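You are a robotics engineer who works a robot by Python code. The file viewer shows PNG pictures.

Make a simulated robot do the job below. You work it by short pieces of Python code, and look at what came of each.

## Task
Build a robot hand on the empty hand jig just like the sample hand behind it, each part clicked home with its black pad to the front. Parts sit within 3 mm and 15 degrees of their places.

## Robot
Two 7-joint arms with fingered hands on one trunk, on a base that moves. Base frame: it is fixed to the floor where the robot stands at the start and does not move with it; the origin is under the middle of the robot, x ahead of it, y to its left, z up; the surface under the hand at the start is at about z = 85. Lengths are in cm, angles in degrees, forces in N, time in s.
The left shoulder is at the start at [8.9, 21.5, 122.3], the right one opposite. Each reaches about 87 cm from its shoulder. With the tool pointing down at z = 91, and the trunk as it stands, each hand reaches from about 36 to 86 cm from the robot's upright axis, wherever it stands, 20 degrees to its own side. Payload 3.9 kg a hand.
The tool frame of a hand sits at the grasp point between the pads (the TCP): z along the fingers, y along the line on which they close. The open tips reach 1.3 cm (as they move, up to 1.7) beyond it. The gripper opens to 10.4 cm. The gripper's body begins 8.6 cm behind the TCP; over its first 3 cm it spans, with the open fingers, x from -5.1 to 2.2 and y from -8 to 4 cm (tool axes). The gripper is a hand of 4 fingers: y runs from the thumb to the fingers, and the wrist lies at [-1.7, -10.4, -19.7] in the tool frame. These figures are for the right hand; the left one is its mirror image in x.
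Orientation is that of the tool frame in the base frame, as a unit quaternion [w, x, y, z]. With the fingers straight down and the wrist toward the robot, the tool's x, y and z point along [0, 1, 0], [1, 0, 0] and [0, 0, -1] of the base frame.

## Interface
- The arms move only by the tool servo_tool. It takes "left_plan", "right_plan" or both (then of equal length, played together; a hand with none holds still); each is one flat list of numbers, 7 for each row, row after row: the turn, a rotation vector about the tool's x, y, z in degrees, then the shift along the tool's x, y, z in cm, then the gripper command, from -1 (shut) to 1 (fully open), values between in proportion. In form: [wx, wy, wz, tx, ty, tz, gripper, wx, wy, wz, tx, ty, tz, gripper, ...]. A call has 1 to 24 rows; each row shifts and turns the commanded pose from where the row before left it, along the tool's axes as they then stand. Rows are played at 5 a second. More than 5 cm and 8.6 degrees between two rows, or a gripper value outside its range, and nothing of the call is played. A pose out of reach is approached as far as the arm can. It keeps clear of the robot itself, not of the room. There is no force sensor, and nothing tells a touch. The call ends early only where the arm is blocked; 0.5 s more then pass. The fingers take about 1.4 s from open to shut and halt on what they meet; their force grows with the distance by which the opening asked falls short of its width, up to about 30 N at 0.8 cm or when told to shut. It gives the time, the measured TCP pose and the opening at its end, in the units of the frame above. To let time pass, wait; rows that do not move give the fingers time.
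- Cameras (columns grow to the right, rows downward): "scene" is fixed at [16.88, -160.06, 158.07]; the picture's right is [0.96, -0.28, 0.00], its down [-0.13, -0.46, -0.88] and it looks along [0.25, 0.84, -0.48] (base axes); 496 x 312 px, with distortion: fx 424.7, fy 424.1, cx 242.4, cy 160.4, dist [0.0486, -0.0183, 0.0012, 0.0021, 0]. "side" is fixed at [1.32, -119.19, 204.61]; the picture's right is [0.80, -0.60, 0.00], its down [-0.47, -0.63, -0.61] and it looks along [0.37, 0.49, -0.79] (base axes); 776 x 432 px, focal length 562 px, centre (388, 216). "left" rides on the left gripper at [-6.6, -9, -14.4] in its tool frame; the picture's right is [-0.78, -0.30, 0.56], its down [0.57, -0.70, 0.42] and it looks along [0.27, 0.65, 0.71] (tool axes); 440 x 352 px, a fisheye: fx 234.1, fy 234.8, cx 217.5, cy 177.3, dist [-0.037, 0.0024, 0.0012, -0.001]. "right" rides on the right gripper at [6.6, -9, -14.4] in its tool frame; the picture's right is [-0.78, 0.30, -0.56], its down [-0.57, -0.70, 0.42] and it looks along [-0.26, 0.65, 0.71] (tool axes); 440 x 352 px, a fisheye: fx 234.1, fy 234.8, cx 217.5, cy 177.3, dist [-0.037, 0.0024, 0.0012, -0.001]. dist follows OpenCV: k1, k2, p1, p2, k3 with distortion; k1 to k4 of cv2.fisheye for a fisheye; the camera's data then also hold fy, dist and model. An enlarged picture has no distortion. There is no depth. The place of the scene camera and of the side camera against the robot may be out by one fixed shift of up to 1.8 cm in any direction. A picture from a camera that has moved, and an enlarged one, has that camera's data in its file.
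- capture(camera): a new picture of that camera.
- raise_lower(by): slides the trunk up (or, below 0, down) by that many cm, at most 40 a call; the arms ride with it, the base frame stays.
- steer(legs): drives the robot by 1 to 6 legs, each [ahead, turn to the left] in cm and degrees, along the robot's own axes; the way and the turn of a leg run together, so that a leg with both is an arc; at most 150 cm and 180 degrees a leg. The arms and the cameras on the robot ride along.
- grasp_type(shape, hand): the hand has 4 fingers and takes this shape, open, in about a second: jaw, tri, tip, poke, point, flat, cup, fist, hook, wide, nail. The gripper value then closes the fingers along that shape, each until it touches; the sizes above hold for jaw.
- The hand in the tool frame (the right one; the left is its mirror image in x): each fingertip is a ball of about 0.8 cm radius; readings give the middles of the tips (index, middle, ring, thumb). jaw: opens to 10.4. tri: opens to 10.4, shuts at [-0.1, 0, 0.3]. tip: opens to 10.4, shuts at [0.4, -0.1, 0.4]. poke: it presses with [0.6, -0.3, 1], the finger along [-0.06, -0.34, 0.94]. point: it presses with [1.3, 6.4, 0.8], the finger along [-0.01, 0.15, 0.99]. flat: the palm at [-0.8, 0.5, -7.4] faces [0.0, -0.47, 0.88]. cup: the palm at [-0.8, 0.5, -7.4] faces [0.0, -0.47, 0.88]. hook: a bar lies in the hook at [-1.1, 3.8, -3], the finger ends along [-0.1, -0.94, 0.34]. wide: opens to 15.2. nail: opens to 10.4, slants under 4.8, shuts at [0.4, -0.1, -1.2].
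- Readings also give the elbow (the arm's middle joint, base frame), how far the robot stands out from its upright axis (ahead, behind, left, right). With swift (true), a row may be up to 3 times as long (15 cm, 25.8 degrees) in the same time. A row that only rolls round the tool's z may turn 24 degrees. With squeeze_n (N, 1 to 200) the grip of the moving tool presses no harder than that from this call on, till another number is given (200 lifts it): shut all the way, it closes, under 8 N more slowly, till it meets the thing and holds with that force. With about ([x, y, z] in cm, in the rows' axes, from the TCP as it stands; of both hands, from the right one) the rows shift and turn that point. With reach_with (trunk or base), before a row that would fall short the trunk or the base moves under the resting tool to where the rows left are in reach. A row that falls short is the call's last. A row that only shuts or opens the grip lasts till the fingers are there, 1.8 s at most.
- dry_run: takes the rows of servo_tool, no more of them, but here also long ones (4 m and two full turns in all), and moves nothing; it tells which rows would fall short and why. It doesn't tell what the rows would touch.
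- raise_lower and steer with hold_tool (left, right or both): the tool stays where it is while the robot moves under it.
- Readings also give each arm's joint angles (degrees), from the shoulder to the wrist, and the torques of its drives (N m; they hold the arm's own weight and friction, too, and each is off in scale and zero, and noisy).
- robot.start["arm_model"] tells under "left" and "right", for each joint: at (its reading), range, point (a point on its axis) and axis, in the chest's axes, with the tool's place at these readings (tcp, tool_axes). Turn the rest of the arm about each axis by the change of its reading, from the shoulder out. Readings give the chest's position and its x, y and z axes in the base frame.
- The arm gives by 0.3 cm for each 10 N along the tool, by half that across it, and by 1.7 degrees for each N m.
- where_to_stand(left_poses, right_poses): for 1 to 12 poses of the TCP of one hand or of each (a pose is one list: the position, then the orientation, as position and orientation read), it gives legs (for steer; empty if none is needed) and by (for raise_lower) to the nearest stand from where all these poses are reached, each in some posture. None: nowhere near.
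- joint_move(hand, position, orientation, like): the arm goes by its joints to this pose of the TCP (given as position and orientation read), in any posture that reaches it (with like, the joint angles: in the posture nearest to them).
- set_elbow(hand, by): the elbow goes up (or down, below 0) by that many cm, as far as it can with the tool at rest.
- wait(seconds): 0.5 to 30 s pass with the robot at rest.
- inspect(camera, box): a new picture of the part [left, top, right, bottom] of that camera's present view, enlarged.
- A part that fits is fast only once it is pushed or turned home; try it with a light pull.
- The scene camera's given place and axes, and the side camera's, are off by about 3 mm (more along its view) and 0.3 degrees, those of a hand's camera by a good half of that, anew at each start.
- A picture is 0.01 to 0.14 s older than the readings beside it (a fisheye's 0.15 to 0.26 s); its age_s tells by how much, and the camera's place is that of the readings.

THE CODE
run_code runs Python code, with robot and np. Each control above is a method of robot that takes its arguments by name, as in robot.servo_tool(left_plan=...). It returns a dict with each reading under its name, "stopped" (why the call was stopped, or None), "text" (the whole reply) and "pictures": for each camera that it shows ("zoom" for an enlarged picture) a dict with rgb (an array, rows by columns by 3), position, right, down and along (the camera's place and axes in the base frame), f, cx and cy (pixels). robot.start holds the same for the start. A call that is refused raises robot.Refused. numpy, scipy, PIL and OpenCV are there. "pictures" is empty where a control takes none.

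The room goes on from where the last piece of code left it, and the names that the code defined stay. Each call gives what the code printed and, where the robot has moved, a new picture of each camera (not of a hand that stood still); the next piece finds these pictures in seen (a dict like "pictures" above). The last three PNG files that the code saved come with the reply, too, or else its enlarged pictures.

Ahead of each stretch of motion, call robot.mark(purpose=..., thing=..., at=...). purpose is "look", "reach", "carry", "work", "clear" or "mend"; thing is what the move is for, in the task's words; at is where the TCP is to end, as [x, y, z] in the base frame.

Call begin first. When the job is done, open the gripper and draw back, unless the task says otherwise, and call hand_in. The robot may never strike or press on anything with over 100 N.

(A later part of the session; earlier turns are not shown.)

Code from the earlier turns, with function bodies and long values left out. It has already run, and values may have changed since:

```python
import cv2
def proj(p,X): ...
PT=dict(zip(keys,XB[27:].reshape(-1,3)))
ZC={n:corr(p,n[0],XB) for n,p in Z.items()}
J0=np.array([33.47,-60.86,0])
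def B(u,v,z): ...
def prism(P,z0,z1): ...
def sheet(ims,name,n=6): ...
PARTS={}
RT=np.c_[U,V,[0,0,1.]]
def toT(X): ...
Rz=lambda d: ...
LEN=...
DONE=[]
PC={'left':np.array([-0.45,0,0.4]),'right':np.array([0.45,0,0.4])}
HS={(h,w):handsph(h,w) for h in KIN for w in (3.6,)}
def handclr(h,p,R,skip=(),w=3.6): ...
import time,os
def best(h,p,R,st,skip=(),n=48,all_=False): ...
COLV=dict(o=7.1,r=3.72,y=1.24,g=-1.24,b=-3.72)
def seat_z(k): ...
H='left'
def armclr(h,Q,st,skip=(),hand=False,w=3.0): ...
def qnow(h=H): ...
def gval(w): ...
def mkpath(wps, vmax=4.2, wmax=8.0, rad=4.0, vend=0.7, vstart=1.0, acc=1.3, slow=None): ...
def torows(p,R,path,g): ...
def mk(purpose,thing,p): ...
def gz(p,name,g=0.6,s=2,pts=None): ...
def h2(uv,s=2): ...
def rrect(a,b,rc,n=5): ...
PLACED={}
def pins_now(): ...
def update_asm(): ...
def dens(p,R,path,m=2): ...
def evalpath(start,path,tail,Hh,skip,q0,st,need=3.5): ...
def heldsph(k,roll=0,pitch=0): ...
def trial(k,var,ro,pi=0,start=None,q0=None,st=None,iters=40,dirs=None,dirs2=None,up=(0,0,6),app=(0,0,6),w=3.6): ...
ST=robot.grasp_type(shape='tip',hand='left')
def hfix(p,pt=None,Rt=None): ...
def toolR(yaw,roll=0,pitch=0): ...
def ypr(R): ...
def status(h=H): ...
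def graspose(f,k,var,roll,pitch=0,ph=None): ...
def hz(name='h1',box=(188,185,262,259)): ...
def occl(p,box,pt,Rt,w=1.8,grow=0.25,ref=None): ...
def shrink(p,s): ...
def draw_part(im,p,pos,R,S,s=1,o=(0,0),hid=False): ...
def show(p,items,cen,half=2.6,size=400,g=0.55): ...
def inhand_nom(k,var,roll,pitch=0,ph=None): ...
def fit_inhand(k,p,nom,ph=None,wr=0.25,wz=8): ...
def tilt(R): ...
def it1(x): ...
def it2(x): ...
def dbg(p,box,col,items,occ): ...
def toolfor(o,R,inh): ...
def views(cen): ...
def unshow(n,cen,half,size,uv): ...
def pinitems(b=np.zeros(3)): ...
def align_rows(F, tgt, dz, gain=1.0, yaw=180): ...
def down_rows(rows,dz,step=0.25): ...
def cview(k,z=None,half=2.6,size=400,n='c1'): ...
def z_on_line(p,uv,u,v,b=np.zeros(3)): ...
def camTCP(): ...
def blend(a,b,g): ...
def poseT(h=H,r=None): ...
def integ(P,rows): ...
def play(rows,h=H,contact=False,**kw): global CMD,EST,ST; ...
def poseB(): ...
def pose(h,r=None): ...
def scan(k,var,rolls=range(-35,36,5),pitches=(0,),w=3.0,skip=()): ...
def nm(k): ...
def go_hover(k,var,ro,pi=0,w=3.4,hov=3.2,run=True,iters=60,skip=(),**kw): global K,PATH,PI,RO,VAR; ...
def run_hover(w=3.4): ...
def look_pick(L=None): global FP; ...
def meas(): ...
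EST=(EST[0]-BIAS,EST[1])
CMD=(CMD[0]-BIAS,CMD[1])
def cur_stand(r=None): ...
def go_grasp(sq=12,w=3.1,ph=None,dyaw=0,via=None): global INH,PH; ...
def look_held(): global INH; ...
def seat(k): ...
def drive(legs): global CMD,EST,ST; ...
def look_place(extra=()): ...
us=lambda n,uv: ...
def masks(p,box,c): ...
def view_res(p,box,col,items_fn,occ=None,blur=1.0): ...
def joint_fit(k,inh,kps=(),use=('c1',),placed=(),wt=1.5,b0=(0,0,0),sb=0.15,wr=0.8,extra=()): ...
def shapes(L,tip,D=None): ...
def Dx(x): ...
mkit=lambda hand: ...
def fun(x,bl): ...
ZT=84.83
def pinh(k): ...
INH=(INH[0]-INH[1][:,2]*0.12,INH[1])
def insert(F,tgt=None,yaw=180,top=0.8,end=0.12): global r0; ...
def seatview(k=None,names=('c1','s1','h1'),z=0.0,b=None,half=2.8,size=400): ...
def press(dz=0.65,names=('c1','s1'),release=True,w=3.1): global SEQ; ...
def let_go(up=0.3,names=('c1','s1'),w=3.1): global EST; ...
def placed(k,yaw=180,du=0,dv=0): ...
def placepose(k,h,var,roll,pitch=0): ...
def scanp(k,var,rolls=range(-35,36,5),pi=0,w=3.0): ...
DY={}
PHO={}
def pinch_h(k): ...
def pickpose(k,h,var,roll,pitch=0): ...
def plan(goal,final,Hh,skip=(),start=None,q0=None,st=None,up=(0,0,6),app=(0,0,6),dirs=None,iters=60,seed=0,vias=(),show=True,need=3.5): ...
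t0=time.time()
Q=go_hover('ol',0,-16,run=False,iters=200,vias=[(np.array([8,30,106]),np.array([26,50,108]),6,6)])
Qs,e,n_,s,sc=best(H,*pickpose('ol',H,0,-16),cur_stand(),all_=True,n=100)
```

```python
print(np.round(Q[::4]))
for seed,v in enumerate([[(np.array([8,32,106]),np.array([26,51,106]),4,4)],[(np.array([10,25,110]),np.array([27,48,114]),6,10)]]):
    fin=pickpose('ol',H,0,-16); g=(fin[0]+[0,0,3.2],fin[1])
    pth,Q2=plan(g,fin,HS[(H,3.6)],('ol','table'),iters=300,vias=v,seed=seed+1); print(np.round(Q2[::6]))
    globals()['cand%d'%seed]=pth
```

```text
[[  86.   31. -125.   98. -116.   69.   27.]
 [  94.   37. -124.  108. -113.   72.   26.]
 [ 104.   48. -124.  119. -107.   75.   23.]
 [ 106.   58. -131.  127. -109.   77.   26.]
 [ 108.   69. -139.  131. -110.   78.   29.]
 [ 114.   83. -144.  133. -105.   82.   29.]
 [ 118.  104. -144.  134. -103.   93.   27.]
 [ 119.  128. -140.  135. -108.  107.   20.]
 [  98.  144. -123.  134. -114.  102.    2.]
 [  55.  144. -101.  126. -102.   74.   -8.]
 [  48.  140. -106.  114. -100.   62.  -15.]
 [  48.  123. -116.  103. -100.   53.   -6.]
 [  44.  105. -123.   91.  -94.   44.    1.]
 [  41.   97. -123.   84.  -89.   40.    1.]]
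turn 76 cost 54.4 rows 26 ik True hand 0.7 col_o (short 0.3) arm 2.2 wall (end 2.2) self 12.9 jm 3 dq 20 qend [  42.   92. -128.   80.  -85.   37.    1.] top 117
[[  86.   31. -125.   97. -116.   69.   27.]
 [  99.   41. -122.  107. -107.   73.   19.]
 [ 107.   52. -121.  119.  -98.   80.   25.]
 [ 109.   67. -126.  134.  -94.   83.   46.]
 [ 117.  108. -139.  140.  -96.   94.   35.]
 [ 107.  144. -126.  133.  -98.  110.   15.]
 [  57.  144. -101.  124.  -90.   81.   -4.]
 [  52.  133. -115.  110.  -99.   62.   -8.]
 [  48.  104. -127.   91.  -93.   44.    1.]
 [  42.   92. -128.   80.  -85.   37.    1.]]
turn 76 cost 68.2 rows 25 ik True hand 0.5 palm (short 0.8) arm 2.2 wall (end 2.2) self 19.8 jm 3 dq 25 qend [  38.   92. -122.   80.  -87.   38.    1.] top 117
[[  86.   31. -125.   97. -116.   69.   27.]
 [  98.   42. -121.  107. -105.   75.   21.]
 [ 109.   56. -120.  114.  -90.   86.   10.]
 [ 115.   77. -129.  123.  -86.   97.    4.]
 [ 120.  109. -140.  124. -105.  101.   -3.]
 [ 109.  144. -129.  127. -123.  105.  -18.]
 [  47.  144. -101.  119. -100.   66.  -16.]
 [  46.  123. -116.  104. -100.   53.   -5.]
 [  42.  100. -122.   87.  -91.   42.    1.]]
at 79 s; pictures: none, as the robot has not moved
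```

```python
def plan2(W,final,Hh,skip=(),start=None,q0=None,st=None,iters=150,seed=0,need=3.5,show=True,fix=1):
    # W: pinch-point waypoints (u,v,z,yaw,roll,pitch), the last is the goal; the first and the last but one move mainly in z
    start=start or poseT(); q0=qnow() if q0 is None else q0; st=st or cur_stand(); rg=np.random.default_rng(seed)
    W=np.array(W,float); n=len(W)-1; sg=np.tile([2.5,2.5,2.5,10,5,3.],(n,1)); sg[0]=[.5,.5,3,3,2,1]; sg[-1]=[.7,.7,3,4,2,1]
    def P(w): R=toolR(*w[3:]); return w[:3]-R@PC[H],R
    tail=dens(*P(W[-1]),[final],3); build=lambda x: mkpath([start]+[P(w) for w in np.r_[W[:-1]+x,W[-1:]]],vmax=4.8,wmax=8.4,rad=6,acc=1.7,vstart=1.5,vend=1.1)
    def ev(x):
        path=build(x); e=evalpath(start,path,tail,Hh,skip,q0,st,need); Pp=np.array([start[0]]+[p for p,R in path])
        return e[0]+0.01*np.abs(x/sg).sum()+0.03*np.linalg.norm(np.diff(Pp,axis=0),axis=1).sum(),e,x,path
    b=ev(np.zeros((n,6)))
    for it in range(iters):
        if b[1][0]-0.35*len(b[3])<0.3 and it>=iters//3: break
        x=b[2]+sg*rg.normal(size=(n,6))*(rg.random((n,6))<0.2)*rg.choice([0.4,1.0])
        if it%6==5: x=b[2]*np.where(rg.random((n,6))<0.3,0.7,1)
        try: c=ev(x)
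        except Exception: continue
        if c[0]<b[0]: b=c
    if show: print('cost %.1f'%b[1][0],b[1][1]); print(np.round(W[:-1]+b[2]).astype(int).tolist())
    return b[3],b[1][2]
def wp(P,dz=0,d=(0,0),yaw=None):
    a=ypr(P[1]); 
    if yaw is not None: a[0]+=360*round((yaw-a[0])/360)
    return np.r_[P[0]+P[1]@PC[H]+[d[0],d[1],dz],a]
K,VAR,RO,PI='ol',0,-16,0; fin=pickpose(K,H,VAR,RO,PI)
PATH,Q=plan2([wp(poseT(),7),(7,28,102,0,-10,0),(16,49,101,5,-5,0),(34,50,100,35,-10,0),wp(fin,9),wp(fin,3.2)],fin,HS[(H,3.6)],(K,'table'),iters=250)
print(np.round(Q[::6]))
```

```text
cost 268.6 rows 24 ik False hand 0.7 col_o (short 0.4) arm 2.2 wall (end 2.3) self 4.9 jm 3 dq 32 qend [  44.   91. -131.   80.  -84.   36.    1.]
[[0, 7, 101, 4, -25, 3], [11, 28, 102, -1, -6, 1], [14, 48, 99, 12, -4, 0], [34, 52, 101, 36, -11, -1], [42, 49, 97, 77, -16, 0]]
[[  86.   31. -125.   98. -116.   69.   27.]
 [  97.   40. -126.  114. -112.   74.   25.]
 [ 101.   52. -138.  133. -118.   72.   23.]
 [  87.   59. -144.  141. -130.   78.   31.]
 [  62.   75. -144.  141. -152.   84.   35.]
 [  49.  128. -128.  135. -155.   55.    1.]
 [  52.  124. -125.  116. -128.   49.   -3.]
 [  54.  111. -128.   97. -101.   47.   -1.]
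 [  47.   96. -131.   84.  -87.   39.    1.]]
at 79 s; pictures: none, as the robot has not moved
```

```python
c,Rc=cur_stand(); p,R=poseT(); dz=7.5; stU=(c+[0,0,dz],Rc); s1=(p+[0,0,dz],R)
PA,QA=plan2([wp(s1,2),(7,28,101,5,-10,0),(16,49,99,10,-5,0),(34,50,99,35,-10,0),wp(fin,8),wp(fin,3.2)],fin,HS[(H,3.6)],(K,'table'),iters=200,start=s1,st=stU)
PB,QB=plan2([wp(s1,4),(14,14,116,25,-15,0),(33,24,117,55,-15,0),(41,45,108,75,-16,0),wp(fin,8),wp(fin,3.2)],fin,HS[(H,3.6)],(K,'table'),iters=200,start=s1,st=stU)
```

```text
cost 61.1 rows 24 ik True hand 1.4 wall (short 0.6) arm 2.3 wall (end 2.4) self 4.4 jm 3 dq 15 qend [  35.   75. -132.   64.  -69.   30.   -4.]
[[-1, 7, 107, 5, -28, 5], [7, 29, 102, -15, -7, -1], [13, 47, 100, 13, -6, 2], [35, 51, 100, 35, -8, 2], [42, 50, 96, 78, -15, 0]]
cost 47.7 rows 21 ik True hand 1.4 wall (short 0.0) arm 2.3 wall (end 2.4) self 17.7 jm 3 dq 12 qend [  36.   74. -134.   64.  -68.   30.   -5.]
[[0, 7, 102, 5, -27, 6], [14, 15, 117, 24, -13, -1], [31, 26, 117, 55, -17, 1], [40, 44, 107, 72, -18, 0], [42, 50, 95, 74, -16, 0]]
at 79 s; pictures: none, as the robot has not moved
```

```python
print(np.round(QB[::4])); print(np.array([p+R@PC[H] for p,R in PB]))
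```

```text
[[  86.   30. -126.   98. -117.   69.   28.]
 [  92.   38. -126.  108. -114.   71.   28.]
 [ 101.   54. -129.  117. -104.   73.   20.]
 [ 109.   70. -136.  123.  -99.   78.   11.]
 [ 113.   89. -144.  124. -103.   82.    7.]
 [ 112.  111. -144.  122. -111.   87.    1.]
 [ 106.  124. -144.  118. -118.   85.   -3.]
 [  95.  126. -144.  112. -118.   73.   -2.]
 [  75.  112. -144.  101. -109.   52.    4.]
 [  56.   91. -143.   85.  -93.   33.    6.]
 [  43.   81. -138.   73.  -75.   30.   -1.]
 [  36.   74. -134.   64.  -68.   30.   -5.]]
[[ -0.21   7.19 100.53]
 [  0.52   7.75 103.16]
 [  3.45   9.35 106.26]
 [  6.39  10.95 109.36]
 [  9.33  12.56 112.46]
 [ 12.39  14.29 115.14]
 [ 15.79  16.38 116.66]
 [ 19.54  18.8  117.  ]
 [ 23.38  21.35 116.97]
 [ 27.18  23.93 116.9 ]
 [ 30.41  26.83 116.24]
 [ 32.91  30.15 114.83]
 [ 34.87  33.78 112.87]
 [ 36.8   37.42 110.88]
 [ 38.68  41.01 108.81]
 [ 40.12  44.07 106.08]
 [ 41.06  46.49 102.57]
 [ 41.64  48.47  98.51]
 [ 42.09  49.74  94.58]
 [ 42.22  49.61  91.97]
 [ 42.27  49.51  90.93]]
at 79 s; pictures: none, as the robot has not moved
```

```python
def lift(by,hold=False):
    global ST,EST,CMD
    ST=robot.raise_lower(by=by,**({'hold_tool':'left'} if hold else {})); e=(EST[0]+[0,0,0 if hold else by],EST[1]); EST=CMD=blend(e,meas(),0.6); print('lift',ST['stopped'],ST['chest position'][2],meas()[0]-e[0])
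mk('clear',nm('ok'),s1[0]); lift(dz)
rows=torows(*poseT(),PB,gval(3.4)); t=robot.dry_run(left_plan=[float(x) for x in rows.ravel()])['text']; print(t[:300])
if t.startswith('every row'):
    PATH=PB; run_hover(3.4); print(armclr(H,qnow()[None],cur_stand()))
```

```text
lift None 148.45 [0.05 0.04 0.01]
every row is in reach
left fingertips at the last pose, as now bent (base frame): [[89.1, -23.6, 91.2], [85.4, -25.0, 95.6], [83.3, -24.9, 95.9], [87.1, -27.8, 91.4]]
t 84.9 pinch [42.19 49.52 90.92] ypr [ 81.7 -15.9  -0.1] w 3.55 q [  31.   84. -119.   71.  -83.   36.    0.] tips [-0.92, 2.39, 0.35] [-0.02, -2.57, 0.21]
seen at [42.29 49.61 93.89] map [42.26 49.44 89.62] cost 104
(array([2.29]), ['wall'], array([32.12]))
at 85 s; pictures: scene, right, left, side, fit.png
```

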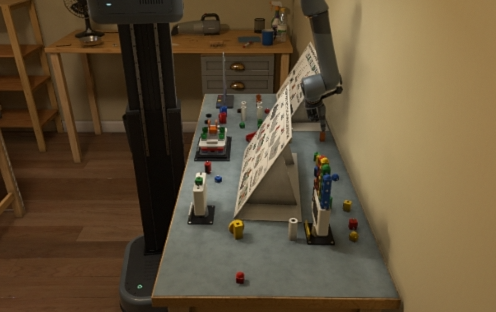

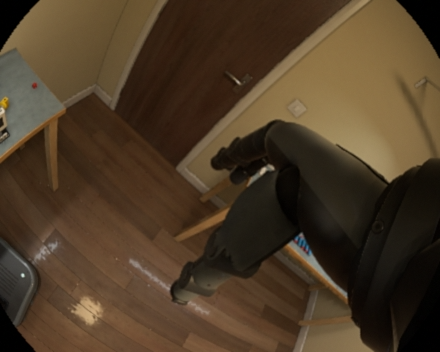

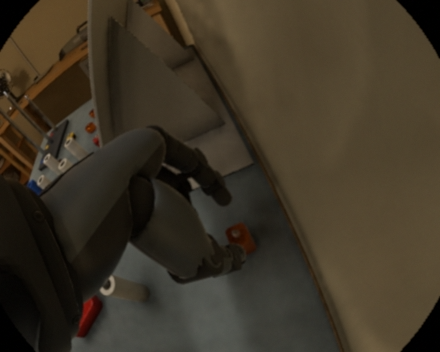

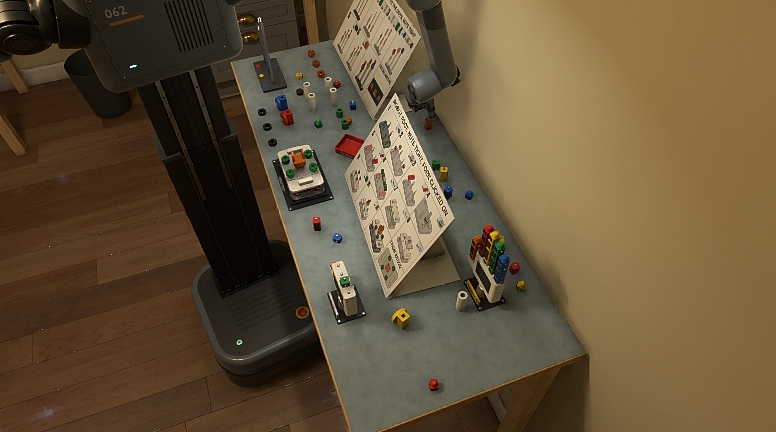

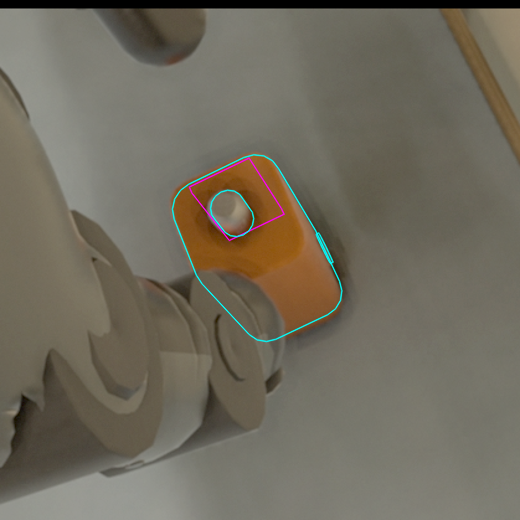

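```python
FP['yaw']=91.5; go_grasp(dyaw=-8.5)
```

```text
rows 3 ik True arm 2.0 wall self 31.3 hand 1.2 wall @1 jm 29 q [  27.   77. -117.   63.  -77.   36.   -3.]
t 87.5 pinch [42.32 49.68 87.75] ypr [ 83. -16.   0.] w 2.05 q [  26.   78. -117.   63.  -77.   36.   -3.] tips [-0.74, 1.38, 0.3] [0.07, -1.84, 0.28]
in hand: shift [-0.05 -0.14  0.19] yaw,tilt [88.8 -0.8  2.2] was [91.5  0.  -0. ] cost 284
at 87 s; pictures: scene, left, side, fit.png
```

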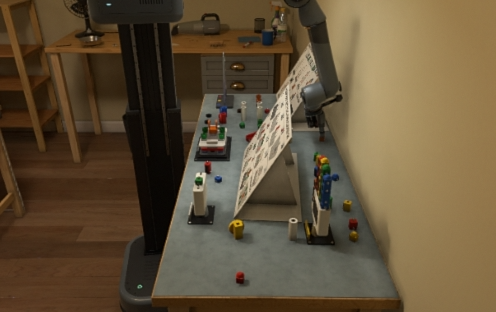

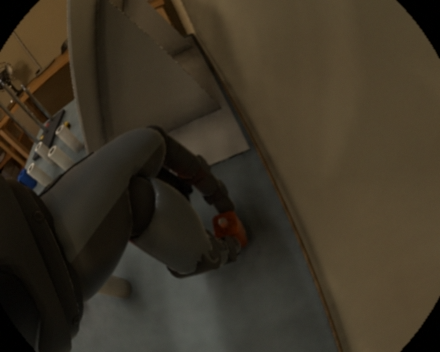

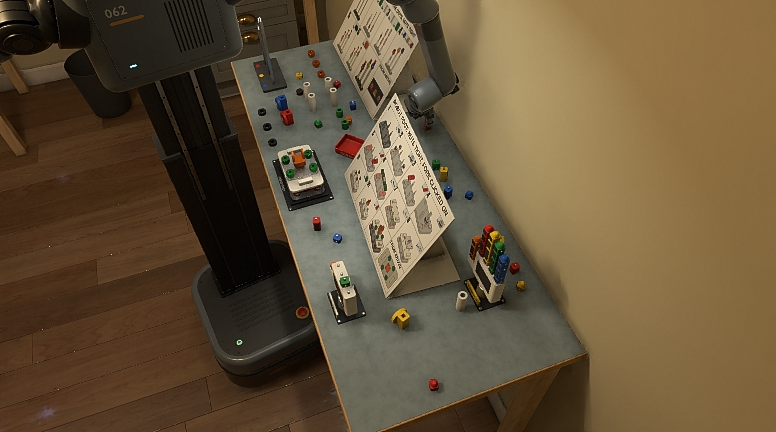

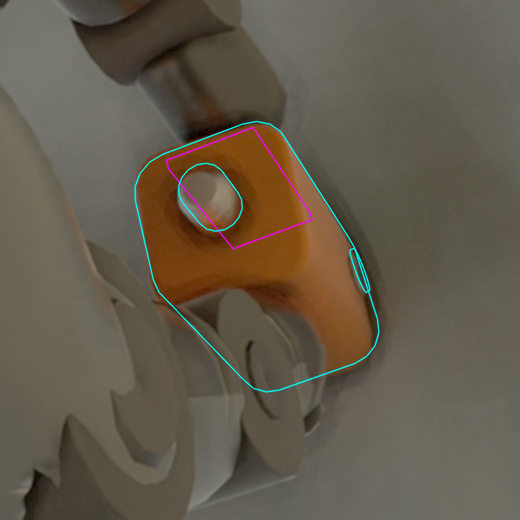

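```python
def go_carry(W,gap=1.25,iters=200,run=True,yaw=None,app=6,up=7):
    global INH,PATH,HV
    INH=INH2; HV=toolfor(seat(K)+[0,0,gap],Rz(180),INH); a=wp(poseT(),up); y=yaw if yaw is not None else W[-1][3] if len(W) else a[3]
    PATH,Q=plan2([a]+list(W)+[wp(HV,app,yaw=y),wp(HV,0,yaw=y)],HV,heldsph(K,RO,PI),(K,'table'),iters=iters)
    if run: run_carry()
    return Q
def run_carry():
    mk('carry',nm(K),HV[0]-[0,0,1.25]); play(torows(*poseT(),PATH,-1)); status()
Q=go_carry([(39,42,111,95,-16,0),(30,30,119,120,-16,0),(14,16,117,150,-16,0)],run=False,yaw=175); print(np.round(Q[::6]))
```

```text
cost 23.6 rows 22 ik True hand 0.5 pin_o (short 0.0) arm 2.2 wall (end 3.6) self 26.3 jm 23 dq 11 qend [ 52.  50. -97.  66. -40.  51.  84.]
[[42, 50, 95, 80, -18, -1], [38, 45, 111, 95, -17, 5], [29, 30, 119, 125, -14, -1], [14, 16, 118, 149, -16, 0], [0, 7, 105, 175, -14, -2]]
[[  28.   79. -117.   65.  -79.   36.   -2.]
 [  42.  101. -120.   90.  -93.   44.    8.]
 [  52.  123. -111.  107.  -88.   64.    9.]
 [  60.  115. -101.  104.  -71.   86.   30.]
 [  65.  101.  -97.  101.  -57.   85.   58.]
 [  65.   84.  -96.   95.  -49.   72.   80.]
 [  59.   65.  -97.   83.  -43.   55.   90.]
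 [  52.   51.  -97.   67.  -40.   51.   84.]]
at 87 s; pictures: none, as the robot has not moved
```

```python
def look_place(g=0.5):
    views(seat(K)+[0,0,1.5]); pt,Rt=pose(H); it=[(pt+Rt@INH[0],Rt@INH[1],shapes(LEN[K],K[1]=='t'),1)]
    globals()['CEN']=B(*seat(K))+[0,0,1.0+LEN[K]/2]
    hz('h1',(178,165,308,295))
    kn=[B(0.02,COLV[c],z+0.6) for c,(z,ks) in pins_now().items() if not any(j[1]=='t' for j in ks)]
    gz(ZC['h1'],'h1.png',pts=np.r_[kn,[PT[j] for j in('jig_fl','jig_bl','jig_br','jig_fr')]],g=g)
    sheet([show(ZC[n],it,CEN,4.5,500) for n in('c1','s1')],'fit.png',2)
us=lambda n,uv: unshow(n,CEN,4.5,500,uv)
run_carry(); look_place()
```

```text
t 92.4 pinch [-0.07  7.2  96.19] ypr [174.3 -14.9  -2. ] w 2.05 q [ 52.  51. -97.  67. -41.  50.  85.] tips [-0.74, 1.38, 0.3] [0.01, -1.83, 0.22]
at 92 s; pictures: scene, left, side, h1.png, fit.png
```

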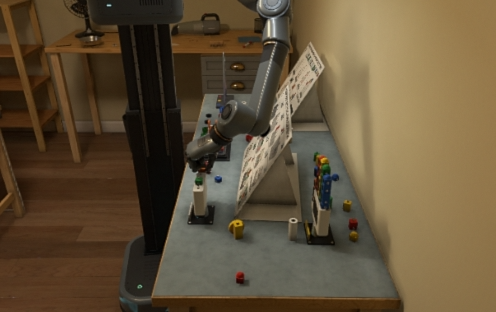

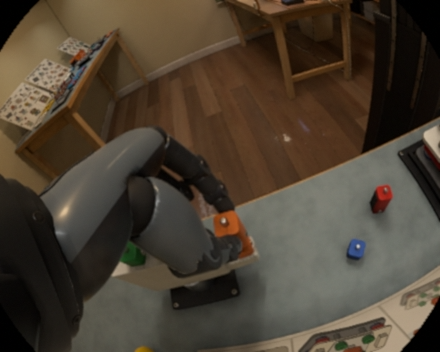

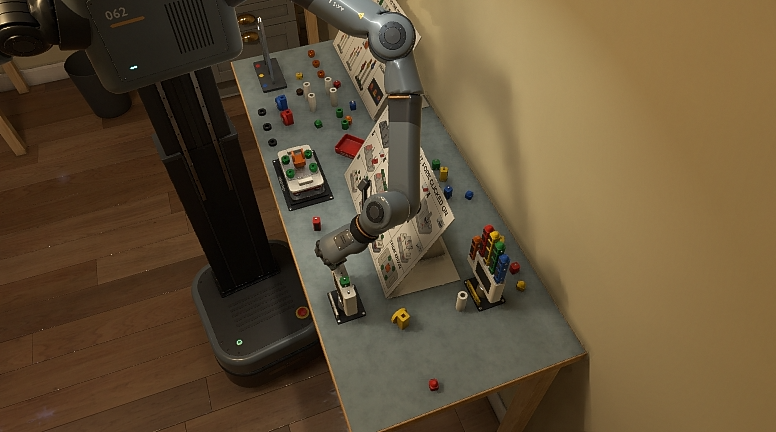

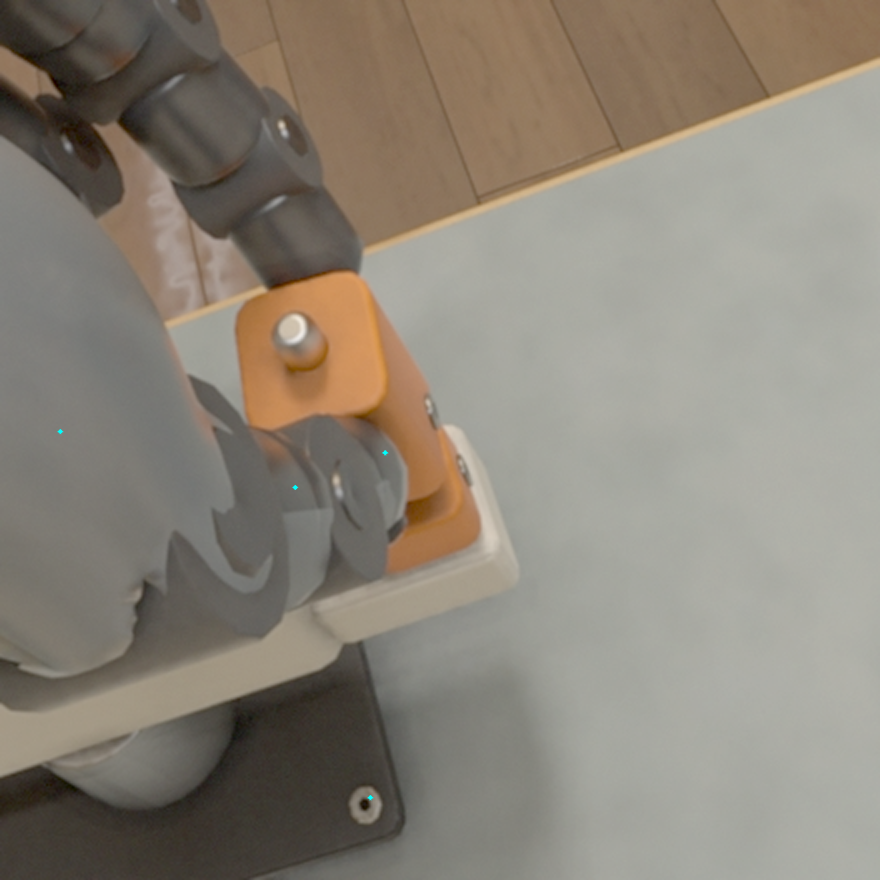

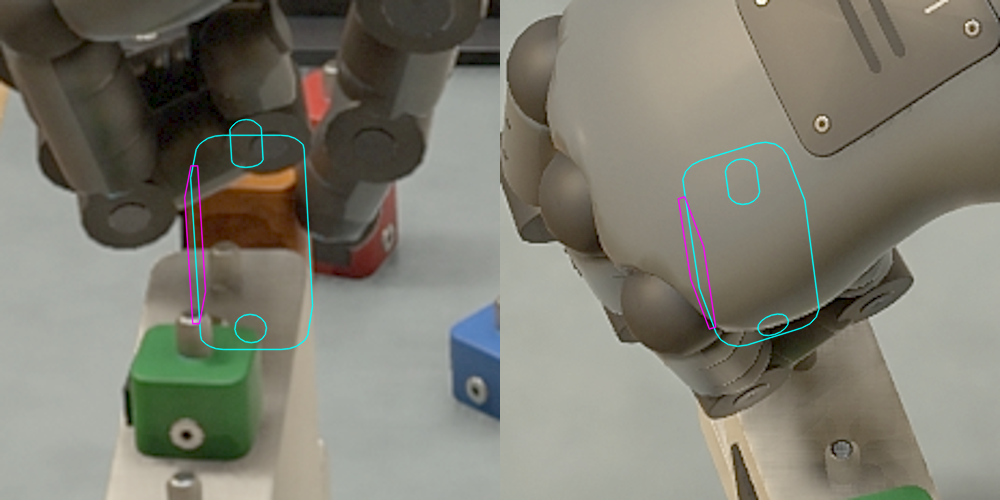

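```python
_occ1=occl
def occl(p,box,pt,Rt,w=1.8,grow=0.25,ref=None):
    m=_occ1(p,box,pt,Rt,w,grow,ref)
    if K[0]=='o' and toT(np.array(p['position']))[1]<-40:
        im=np.zeros(m.shape,np.uint8); P=prism(rrect(1.4,5.2,0.4),88.4,96.4)@RT.T+J0
        cv2.fillConvexPoly(im,cv2.convexHull(np.round(proj(p,P)-box[:2]).astype(np.int32)),1); m=m|(im>0)
    return m
def PK(k,what):
    return ('p',dict(top=(0,0,LEN[k]+0.62),base=(0,0,LEN[k]-0.09),rivL=(0,-1.01,0.5),rivR=(0,1.01,0.5))[what])
def WK(k,what): return B(*(PLACED[k]['o']+PLACED[k]['R']@np.array(PK(k,what)[1])))
kp=[('h1',PT['jig_bl'],h2((365,804))),('h1',PK(K,'top'),h2((292,328))),('h1',PK(K,'base'),h2((303,346))),('h1',PK(K,'rivL'),h2((432,410))),('h1',WK('ok','rivL'),h2((463,468)))]
F=joint_fit(K,INH,kps=kp,use=('c1',))
```

```text
part-seat [-0.19  0.05  0.84] yaw,tilt u,v [174.3   0.4   0.9] bias [ 0.12 -0.09  0.27] inhand shift [-0.07  0.02 -0.13] cost 930 kp res [[-0.9, -0.1], [-1.1, -1.4], [1.6, 0.8], [-0.6, -0.4], [1.0, 1.0]]
at 92 s; pictures: fit.png
```

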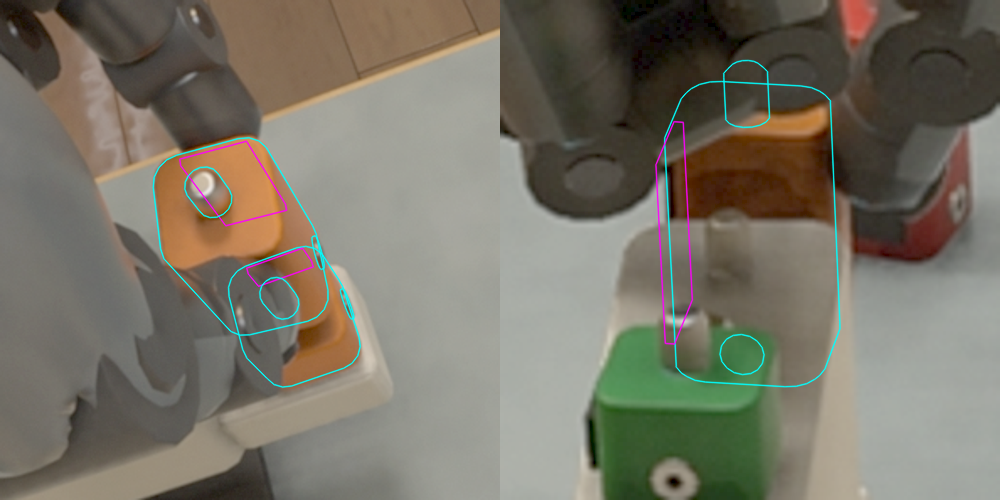

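```python
uf=lambda n,uv: unshow(n,F['cen'],3.2,500,uv)
kp2=kp+[('c1',('p',(0,0.94,LEN[K]-0.11)),uf('c1',(246,136)))]
F=joint_fit(K,INH,kps=kp2,use=(),extra=('c1',))
```

```text
part-seat [-0.05  0.09  1.06] yaw,tilt u,v [176.7   0.1   1.2] bias [ 0.11 -0.09  0.24] inhand shift [0.04 0.06 0.07] cost 864 kp res [[-1.0, -0.3], [-1.0, -1.5], [1.7, 1.0], [-0.3, -0.6], [0.9, 1.0], [-0.3, -0.1]]
at 92 s; pictures: fit.png
```

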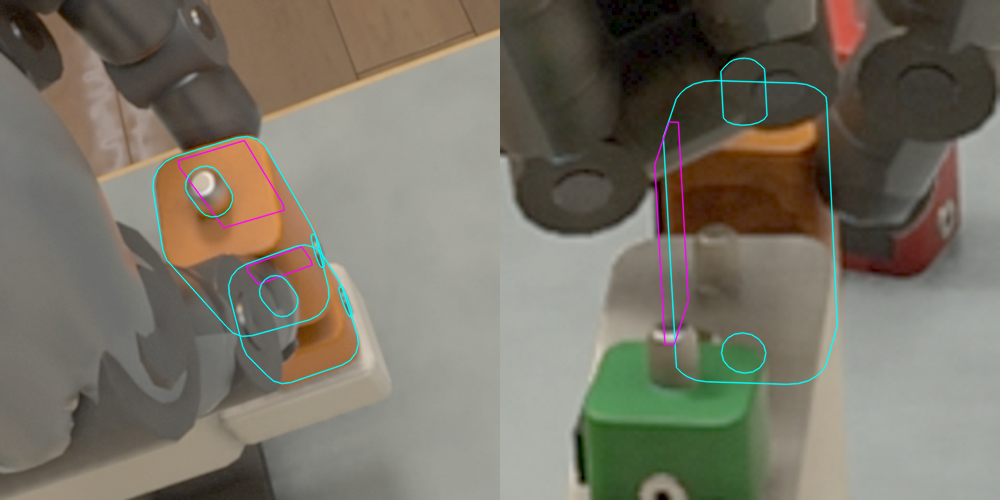

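```python
F['o']=seat(K)+[-0.1,0.08,1.04]; F['R']=Rz(1.5)@F['R']
insert(F,tgt=seat(K)+[0.01,0,0]); sheet(seatview(z=0.12,names=('c1','h1'),size=500,half=3.5),'fit.png',2)
```

```text
hand at seat (np.float64(0.00425176752388623), 'pin_r')
t 93.8 pinch [ 0.03  7.06 95.27] ypr [176.2 -16.1  -2.1] w 2.05 q [ 51.  49. -97.  64. -39.  51.  85.] tips [-0.74, 1.38, 0.3] [-0.05, -1.69, 0.18]
force [2.48 0.43 0.97]
at 94 s; pictures: scene, left, side, fit.png
```

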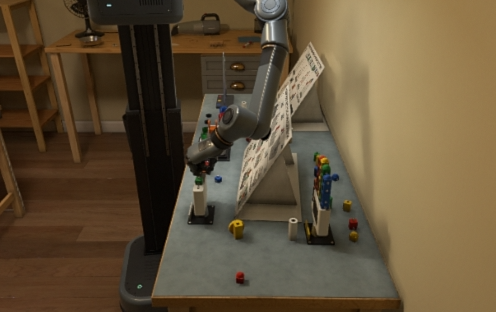

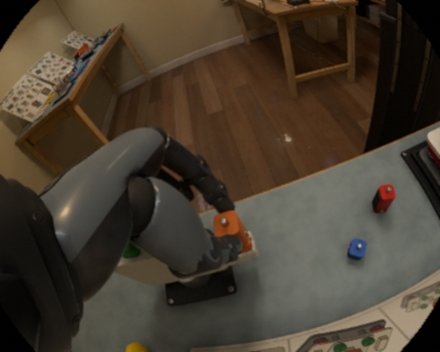

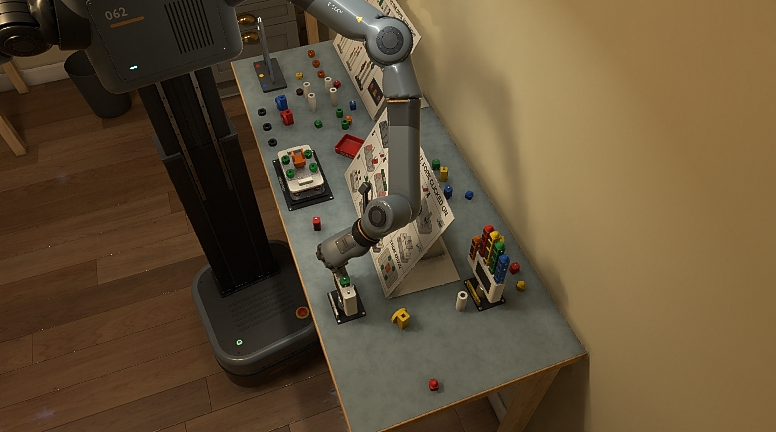

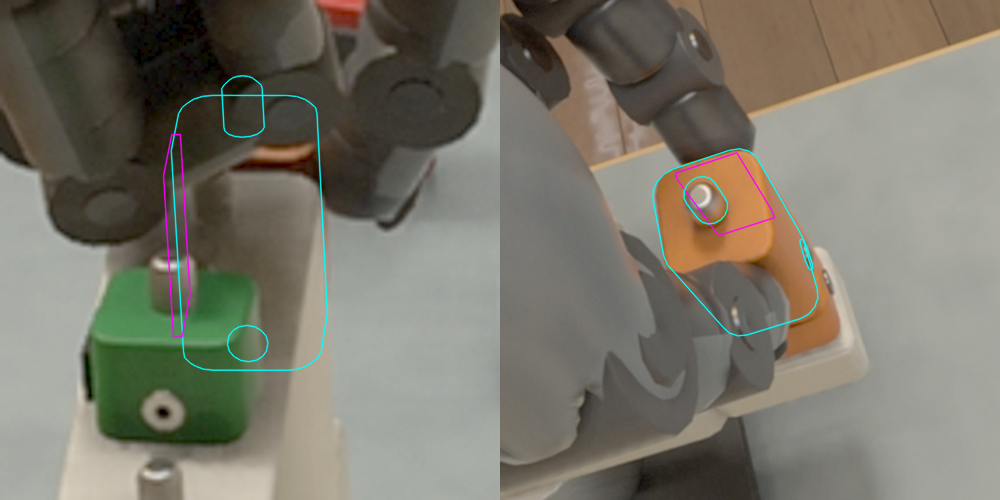

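```python
press(0.65,names=('c1','h1'))
```

```text
press force [-1.3  -1.84 -9.44] [-0.79, 1.37, 0.43] [-0.05, -1.69, 0.18]
t 95.5 pinch [ 0.08  7.11 94.95] ypr [176.1 -16.1  -2. ] w 2.38 q [ 50.  49. -97.  63. -39.  51.  84.] tips [-0.82, 1.91, 0.39] [0.09, -1.97, 0.23]
at 95 s; pictures: scene, left, side, fit.png
```

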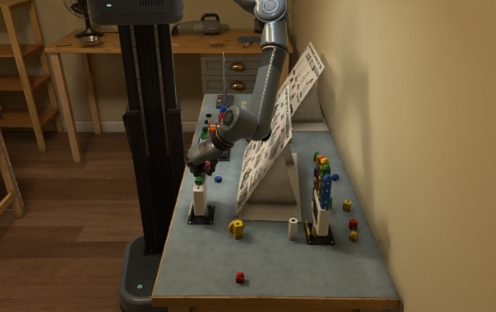

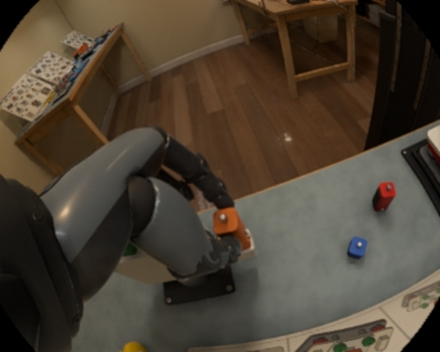

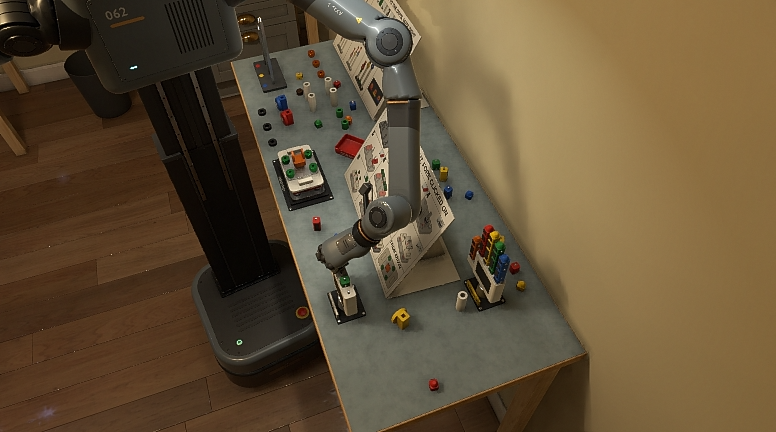

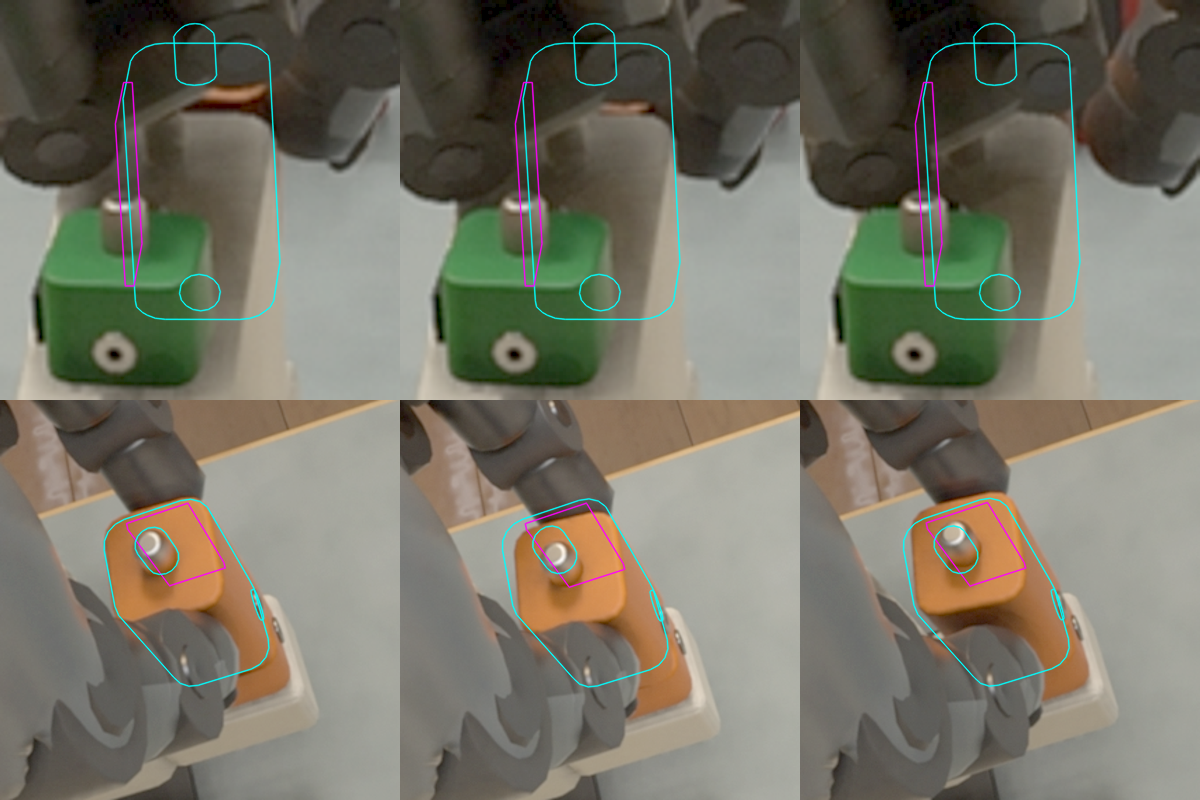

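```python
placed('ol')
scan('bk',0,range(-25,26,5)); scan('bk',2,range(-25,26,5))
c,Rc=cur_stand()
for z in(148.3,141):
    st=(np.r_[c[:2],z],Rc)
    for o in[('bk',0,-10),('bk',0,0),('bk',2,10),('rk',1,5),('yk',2,0),('yk',2,15),('ot',1,5),('rl',0,0),('rl',2,0)]:
        a=best(H,*pickpose(o[0],H,o[1],o[2]),st); b=best(H,*placepose(o[0],H,o[1],o[2]),st)
        print(z,o,None if a is None else (round(a[0],1),np.round(a[1][3])),None if b is None else (round(b[0],1),np.round(b[1][3])))
scan('yk',2,range(-15,26,5),(0,-4)); scan('rk',1,range(-15,26,5)); scanp('rk',1,range(-15,26,5))
```

```text
bk v0 yaw 141 p0: -25:0.4col_o -20:1.2col_o -15:1.6rl -10:1.4rl -5:1.2rl 0:1.0rl 5:0.8rl 10:-0.1board1 15:-1.2board1 20:-2.1board1 25:-2.9brace1
bk v2 yaw -39 p0: -25:0.8rl -20:0.9rl -15:1.1rl -10:1.2rl -5:1.4rl 0:1.6rl 5:1.8rl 10:2.0rl 15:2.2rl 20:2.3rl 25:2.4rl
148.3 ('bk', 0, -10) (np.float64(4.4), np.float64(79.0)) (np.float64(4.4), np.float64(46.0))
148.3 ('bk', 0, 0) (np.float64(3.8), np.float64(83.0)) (np.float64(4.4), np.float64(75.0))
148.3 ('bk', 2, 10) (np.float64(4.4), np.float64(87.0)) (np.float64(4.4), np.float64(36.0))
148.3 ('rk', 1, 5) (np.float64(4.4), np.float64(52.0)) (np.float64(4.4), np.float64(102.0))
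148.3 ('yk', 2, 0) (np.float64(4.4), np.float64(31.0)) (np.float64(4.4), np.float64(65.0))
148.3 ('yk', 2, 15) None (np.float64(4.4), np.float64(48.0))
148.3 ('ot', 1, 5) (np.float64(4.4), np.float64(100.0)) (np.float64(4.4), np.float64(109.0))
148.3 ('rl', 0, 0) (np.float64(4.4), np.float64(104.0)) (np.float64(4.4), np.float64(78.0))
148.3 ('rl', 2, 0) (np.float64(4.4), np.float64(76.0)) (np.float64(4.4), np.float64(78.0))
141 ('bk', 0, -10) (np.float64(4.4), np.float64(99.0)) (np.float64(4.4), np.float64(74.0))
141 ('bk', 0, 0) (np.float64(3.9), np.float64(103.0)) (np.float64(4.4), np.float64(85.0))
141 ('bk', 2, 10) (np.float64(4.4), np.float64(102.0)) (np.float64(4.4), np.float64(53.0))
141 ('rk', 1, 5) (np.float64(4.4), np.float64(76.0)) (np.float64(4.4), np.float64(115.0))
141 ('yk', 2, 0) (np.float64(4.4), np.float64(57.0)) (np.float64(4.4), np.float64(78.0))
141 ('yk', 2, 15) (np.float64(4.4), np.float64(34.0)) (np.float64(4.4), np.float64(63.0))
141 ('ot', 1, 5) (np.float64(4.4), np.float64(116.0)) (np.float64(4.4), np.float64(122.0))
141 ('rl', 0, 0) (np.float64(4.4), np.float64(119.0)) (np.float64(4.4), np.float64(89.0))
141 ('rl', 2, 0) (np.float64(4.4), np.float64(92.0)) (np.float64(4.4), np.float64(89.0))
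yk v2 yaw 166 p0: -15:1.1pbase -10:1.1pbase -5:1.1pbase 0:1.2pbase 5:1.2pbase 10:1.2pbase 15:1.2pbase 20:1.3pbase 25:1.3pbase
yk v2 yaw 166 p-4: -15:1.2pbase -10:1.3pbase -5:1.3pbase 0:1.3pbase 5:1.4pbase 10:1.4pbase 15:1.4pbase 20:1.4pbase 25:1.4pbase
rk v1 yaw -67 p0: -15:0.2board2 -10:0.6board2 -5:1.0board2 0:1.4board2 5:1.9board2 10:2.0w4 15:1.6w4 20:1.1w4 25:0.7w4
rk place v1: -15:-0.4pin_y -10:-0.4pin_y -5:-0.4pin_y 0:-0.4pin_y 5:-0.4pin_y 10:-0.4pin_y 15:-0.4pin_y 20:-0.4pin_y 25:-0.4pin_y
at 95 s; pictures: none, as the robot has not moved
```

```python
def go_pick(k,var,ro,W=(),pi=0,hov=3.2,up=7,app=7,yaw=None,iters=150,run=True,w=3.4,skip=(),**kw):
    global K,VAR,RO,PI,PATH
    K,VAR,RO,PI=k,var,ro,pi; fin=pickpose(k,H,var,ro,pi); a=wp(kw.get('start') or poseT(),up); y=yaw if yaw is not None else W[-1][3] if len(W) else a[3]
    PATH,Q=plan2([a]+list(W)+[wp(fin,app,yaw=y),wp(fin,hov,yaw=y)],fin,HS[(H,3.6 if w>3.2 else 3.0)],(k,'table')+tuple(skip),iters=iters,**kw)
    if run: run_hover(w)
    return Q
DY['bk']=3
Q=go_pick('bk',0,-7,up=7.5,app=12,run=False)
```

```text
cost 76.9 rows 7 ik True hand 0.5 pin_r (short 0.0) arm -0.6 board1 (end -0.6) self 25.1 jm 46 dq 8 qend [  41.   49. -100.   65.  -51.   49.   54.]
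[[0, 7, 99, 171, -18, -2], [4, 18, 90, 145, -7, -1]]
at 95 s; pictures: none, as the robot has not moved
```

```python
def family(P,st=None,sign=1,step=4):
    Qs,e,n_,s,sc=best(H,*P,st or cur_stand(),all_=True,n=120); last=None
    for i in np.argsort(Qs[:,2]):
        if Qs[i,5]*sign>0 and (last is None or np.abs(Qs[i]-last).max()>14): print('  ',np.round(Qs[i]),round(e[i],1),n_[i],round(s[i],1)); last=Qs[i]
for ro in(-7,-13,-17):
    DY['bk']=0; print(ro,handclr(H,*pickpose('bk',H,0,ro),skip=('bk','table'))); family(pickpose('bk',H,0,ro))
print(best(H,*placepose('bk',H,0,-15),cur_stand()))
```

```text
-7 (np.float64(1.227046499161327), 'rl')
   [  64.   39. -143.   72.   -2.   37.   28.] 1.0 board1 24.6
   [  57.   44. -131.   69.  -19.   40.   38.] 0.4 board1 25.1
   [  50.   47. -117.   66.  -36.   45.   46.] -0.1 board1 25.3
   [  42.   48. -101.   64.  -52.   50.   52.] -0.3 board1 25.0
   [ 32.  48. -84.  62. -67.  57.  56.] -0.5 board1 23.9
   [ 25.  45. -69.  61. -79.  63.  58.] -0.5 board1 22.6
   [ 17.  41. -53.  61. -93.  71.  59.] -0.5 board1 20.7
   [   9.   32.  -31.   61. -112.   81.   57.] -0.5 board1 17.5
   [   4.   23.  -14.   62. -128.   89.   53.] -0.4 board1 14.5
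   [   1.    3.   14.   67. -160.  101.   40.] 0.3 board1 8.1
-13 (np.float64(1.503643741317537), 'rl')
   [  64.   36. -143.   67.   -7.   41.   39.] 1.4 board1 23.9
   [  57.   41. -129.   64.  -26.   45.   48.] 0.9 board1 24.3
   [  50.   43. -116.   61.  -40.   50.   54.] 0.6 board1 24.5
   [  43.   45. -101.   60.  -55.   55.   59.] 0.4 board1 24.0
   [ 32.  44. -79.  58. -75.  64.  63.] 0.3 board1 22.4
   [ 25.  41. -64.  57. -87.  70.  64.] 0.3 board1 20.9
   [ 19.  37. -50.  57. -99.  76.  63.] 0.3 board1 19.2
   [  11.   29.  -29.   58. -118.   86.   61.] 0.4 board1 16.2
   [   7.   20.  -13.   60. -134.   93.   56.] 0.5 board1 13.3
   [   4.   11.    2.   62. -151.   99.   50.] 0.8 board1 10.2
   [ 11. -19.  46.  72. 160. 104.  25.] 2.5 board1 2.3
-17 (np.float64(1.6648725580320713), 'rl')
   [  63.   34. -143.   63.  -10.   45.   45.] 1.7 board1 23.3
   [  58.   38. -131.   61.  -26.   48.   52.] 1.3 board1 23.7
   [  52.   40. -118.   58.  -40.   53.   57.] 1.1 board1 23.8
   [  44.   42. -102.   56.  -56.   58.   62.] 0.9 board1 23.3
   [ 34.  41. -80.  55. -75.  67.  66.] 0.8 board1 21.7
   [ 27.  39. -65.  54. -88.  73.  66.] 0.8 board1 20.2
   [  21.   35.  -51.   54. -101.   79.   66.] 0.8 board1 18.5
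   [  14.   28.  -31.   55. -119.   87.   63.] 0.9 board1 15.8
   [   9.   19.  -14.   57. -137.   94.   59.] 1.1 board1 12.9
   [   6.   10.    1.   59. -153.  100.   53.] 1.3 board1 10.0
   [ 11. -17.  43.  69. 160. 104.  30.] 2.8 board1 2.7
(np.float64(4.4), array([  38.55,   12.22,    6.4 ,   31.17, -136.52,   86.35,   86.15]), np.float64(4.896473496282739), 'board1', np.float64(15.068351669128614))
at 95 s; pictures: none, as the robot has not moved
```

```python
DY['bk']=4
Q=go_pick('bk',2,4,[(0,10,105,110,-8,0),(1,14,103,30,0,0)],up=7.5,app=9,yaw=-35,run=False); print(np.round(Q[::8]))
print(best(H,*placepose('bk',H,2,4),cur_stand()))
```

```text
cost 11.0 rows 29 ik True hand 0.5 col_o (short 0.0) arm 3.4 board1 (end 6.8) self 18.2 jm 22 dq 8 qend [  60.   30. -123.   88. -140.   74.  -18.]
[[-3, 7, 102, 166, -10, 1], [2, 10, 104, 113, 2, -2], [4, 17, 105, 16, 14, 4], [7, 19, 91, -37, 5, 4]]
[[  51.   50.  -97.   65.  -40.   51.   85.]
 [  59.   57.  -97.   79.  -49.   57.   75.]
 [  61.   57.  -97.   79.  -55.   72.   47.]
 [  65.   55. -100.   80.  -64.   83.   24.]
 [  69.   53. -104.   87.  -77.   88.    4.]
 [  74.   54. -108.   99.  -93.   87.  -13.]
 [  71.   46. -118.  102. -119.   77.  -21.]
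 [  64.   34. -124.   96. -139.   76.  -18.]]
(np.float64(4.4), array([  78.74,   15.9 , -123.78,   46.5 ,  -84.31,   77.19,  -37.9 ]), np.float64(6.8), 'board1', np.float64(21.079337421831443))
at 95 s; pictures: none, as the robot has not moved
```

```python
run_hover()
def asm_view(name='asm.png',cen=(0,3,95),half=8,size=700,over=False):
    full=hfix(robot.capture(camera='left')['pictures']['left']); c=B(*cen); uv=proj(full,c)[0]; d=np.linalg.norm(c-full['position']); r_=max(37,234*half/d)
    if not(0<uv[0]<440 and 0<uv[1]<352): print('not in view'); return
    box=np.clip([uv[0]-r_,uv[1]-r_,uv[0]+r_,uv[1]+r_],0,[440,352,440,352]).astype(int); hz('h3',[int(x) for x in box]); gz(ZC['h3'],name,g=0.55,s=size/440)
asm_view()
```

```text
t 102.3 pinch [ 3.65 18.78 89.01] ypr [-35.6   4.    0. ] w 3.22 q [  64.   33. -124.   95. -139.   76.  -17.] tips [-0.96, 2.39, 0.47] [-0.03, -2.65, 0.27]
seen at [  3.71  18.82 139.47] map [  3.71  18.8  140.52] cost 55
at 102 s; pictures: scene, left, side, fit.png, asm.png
```

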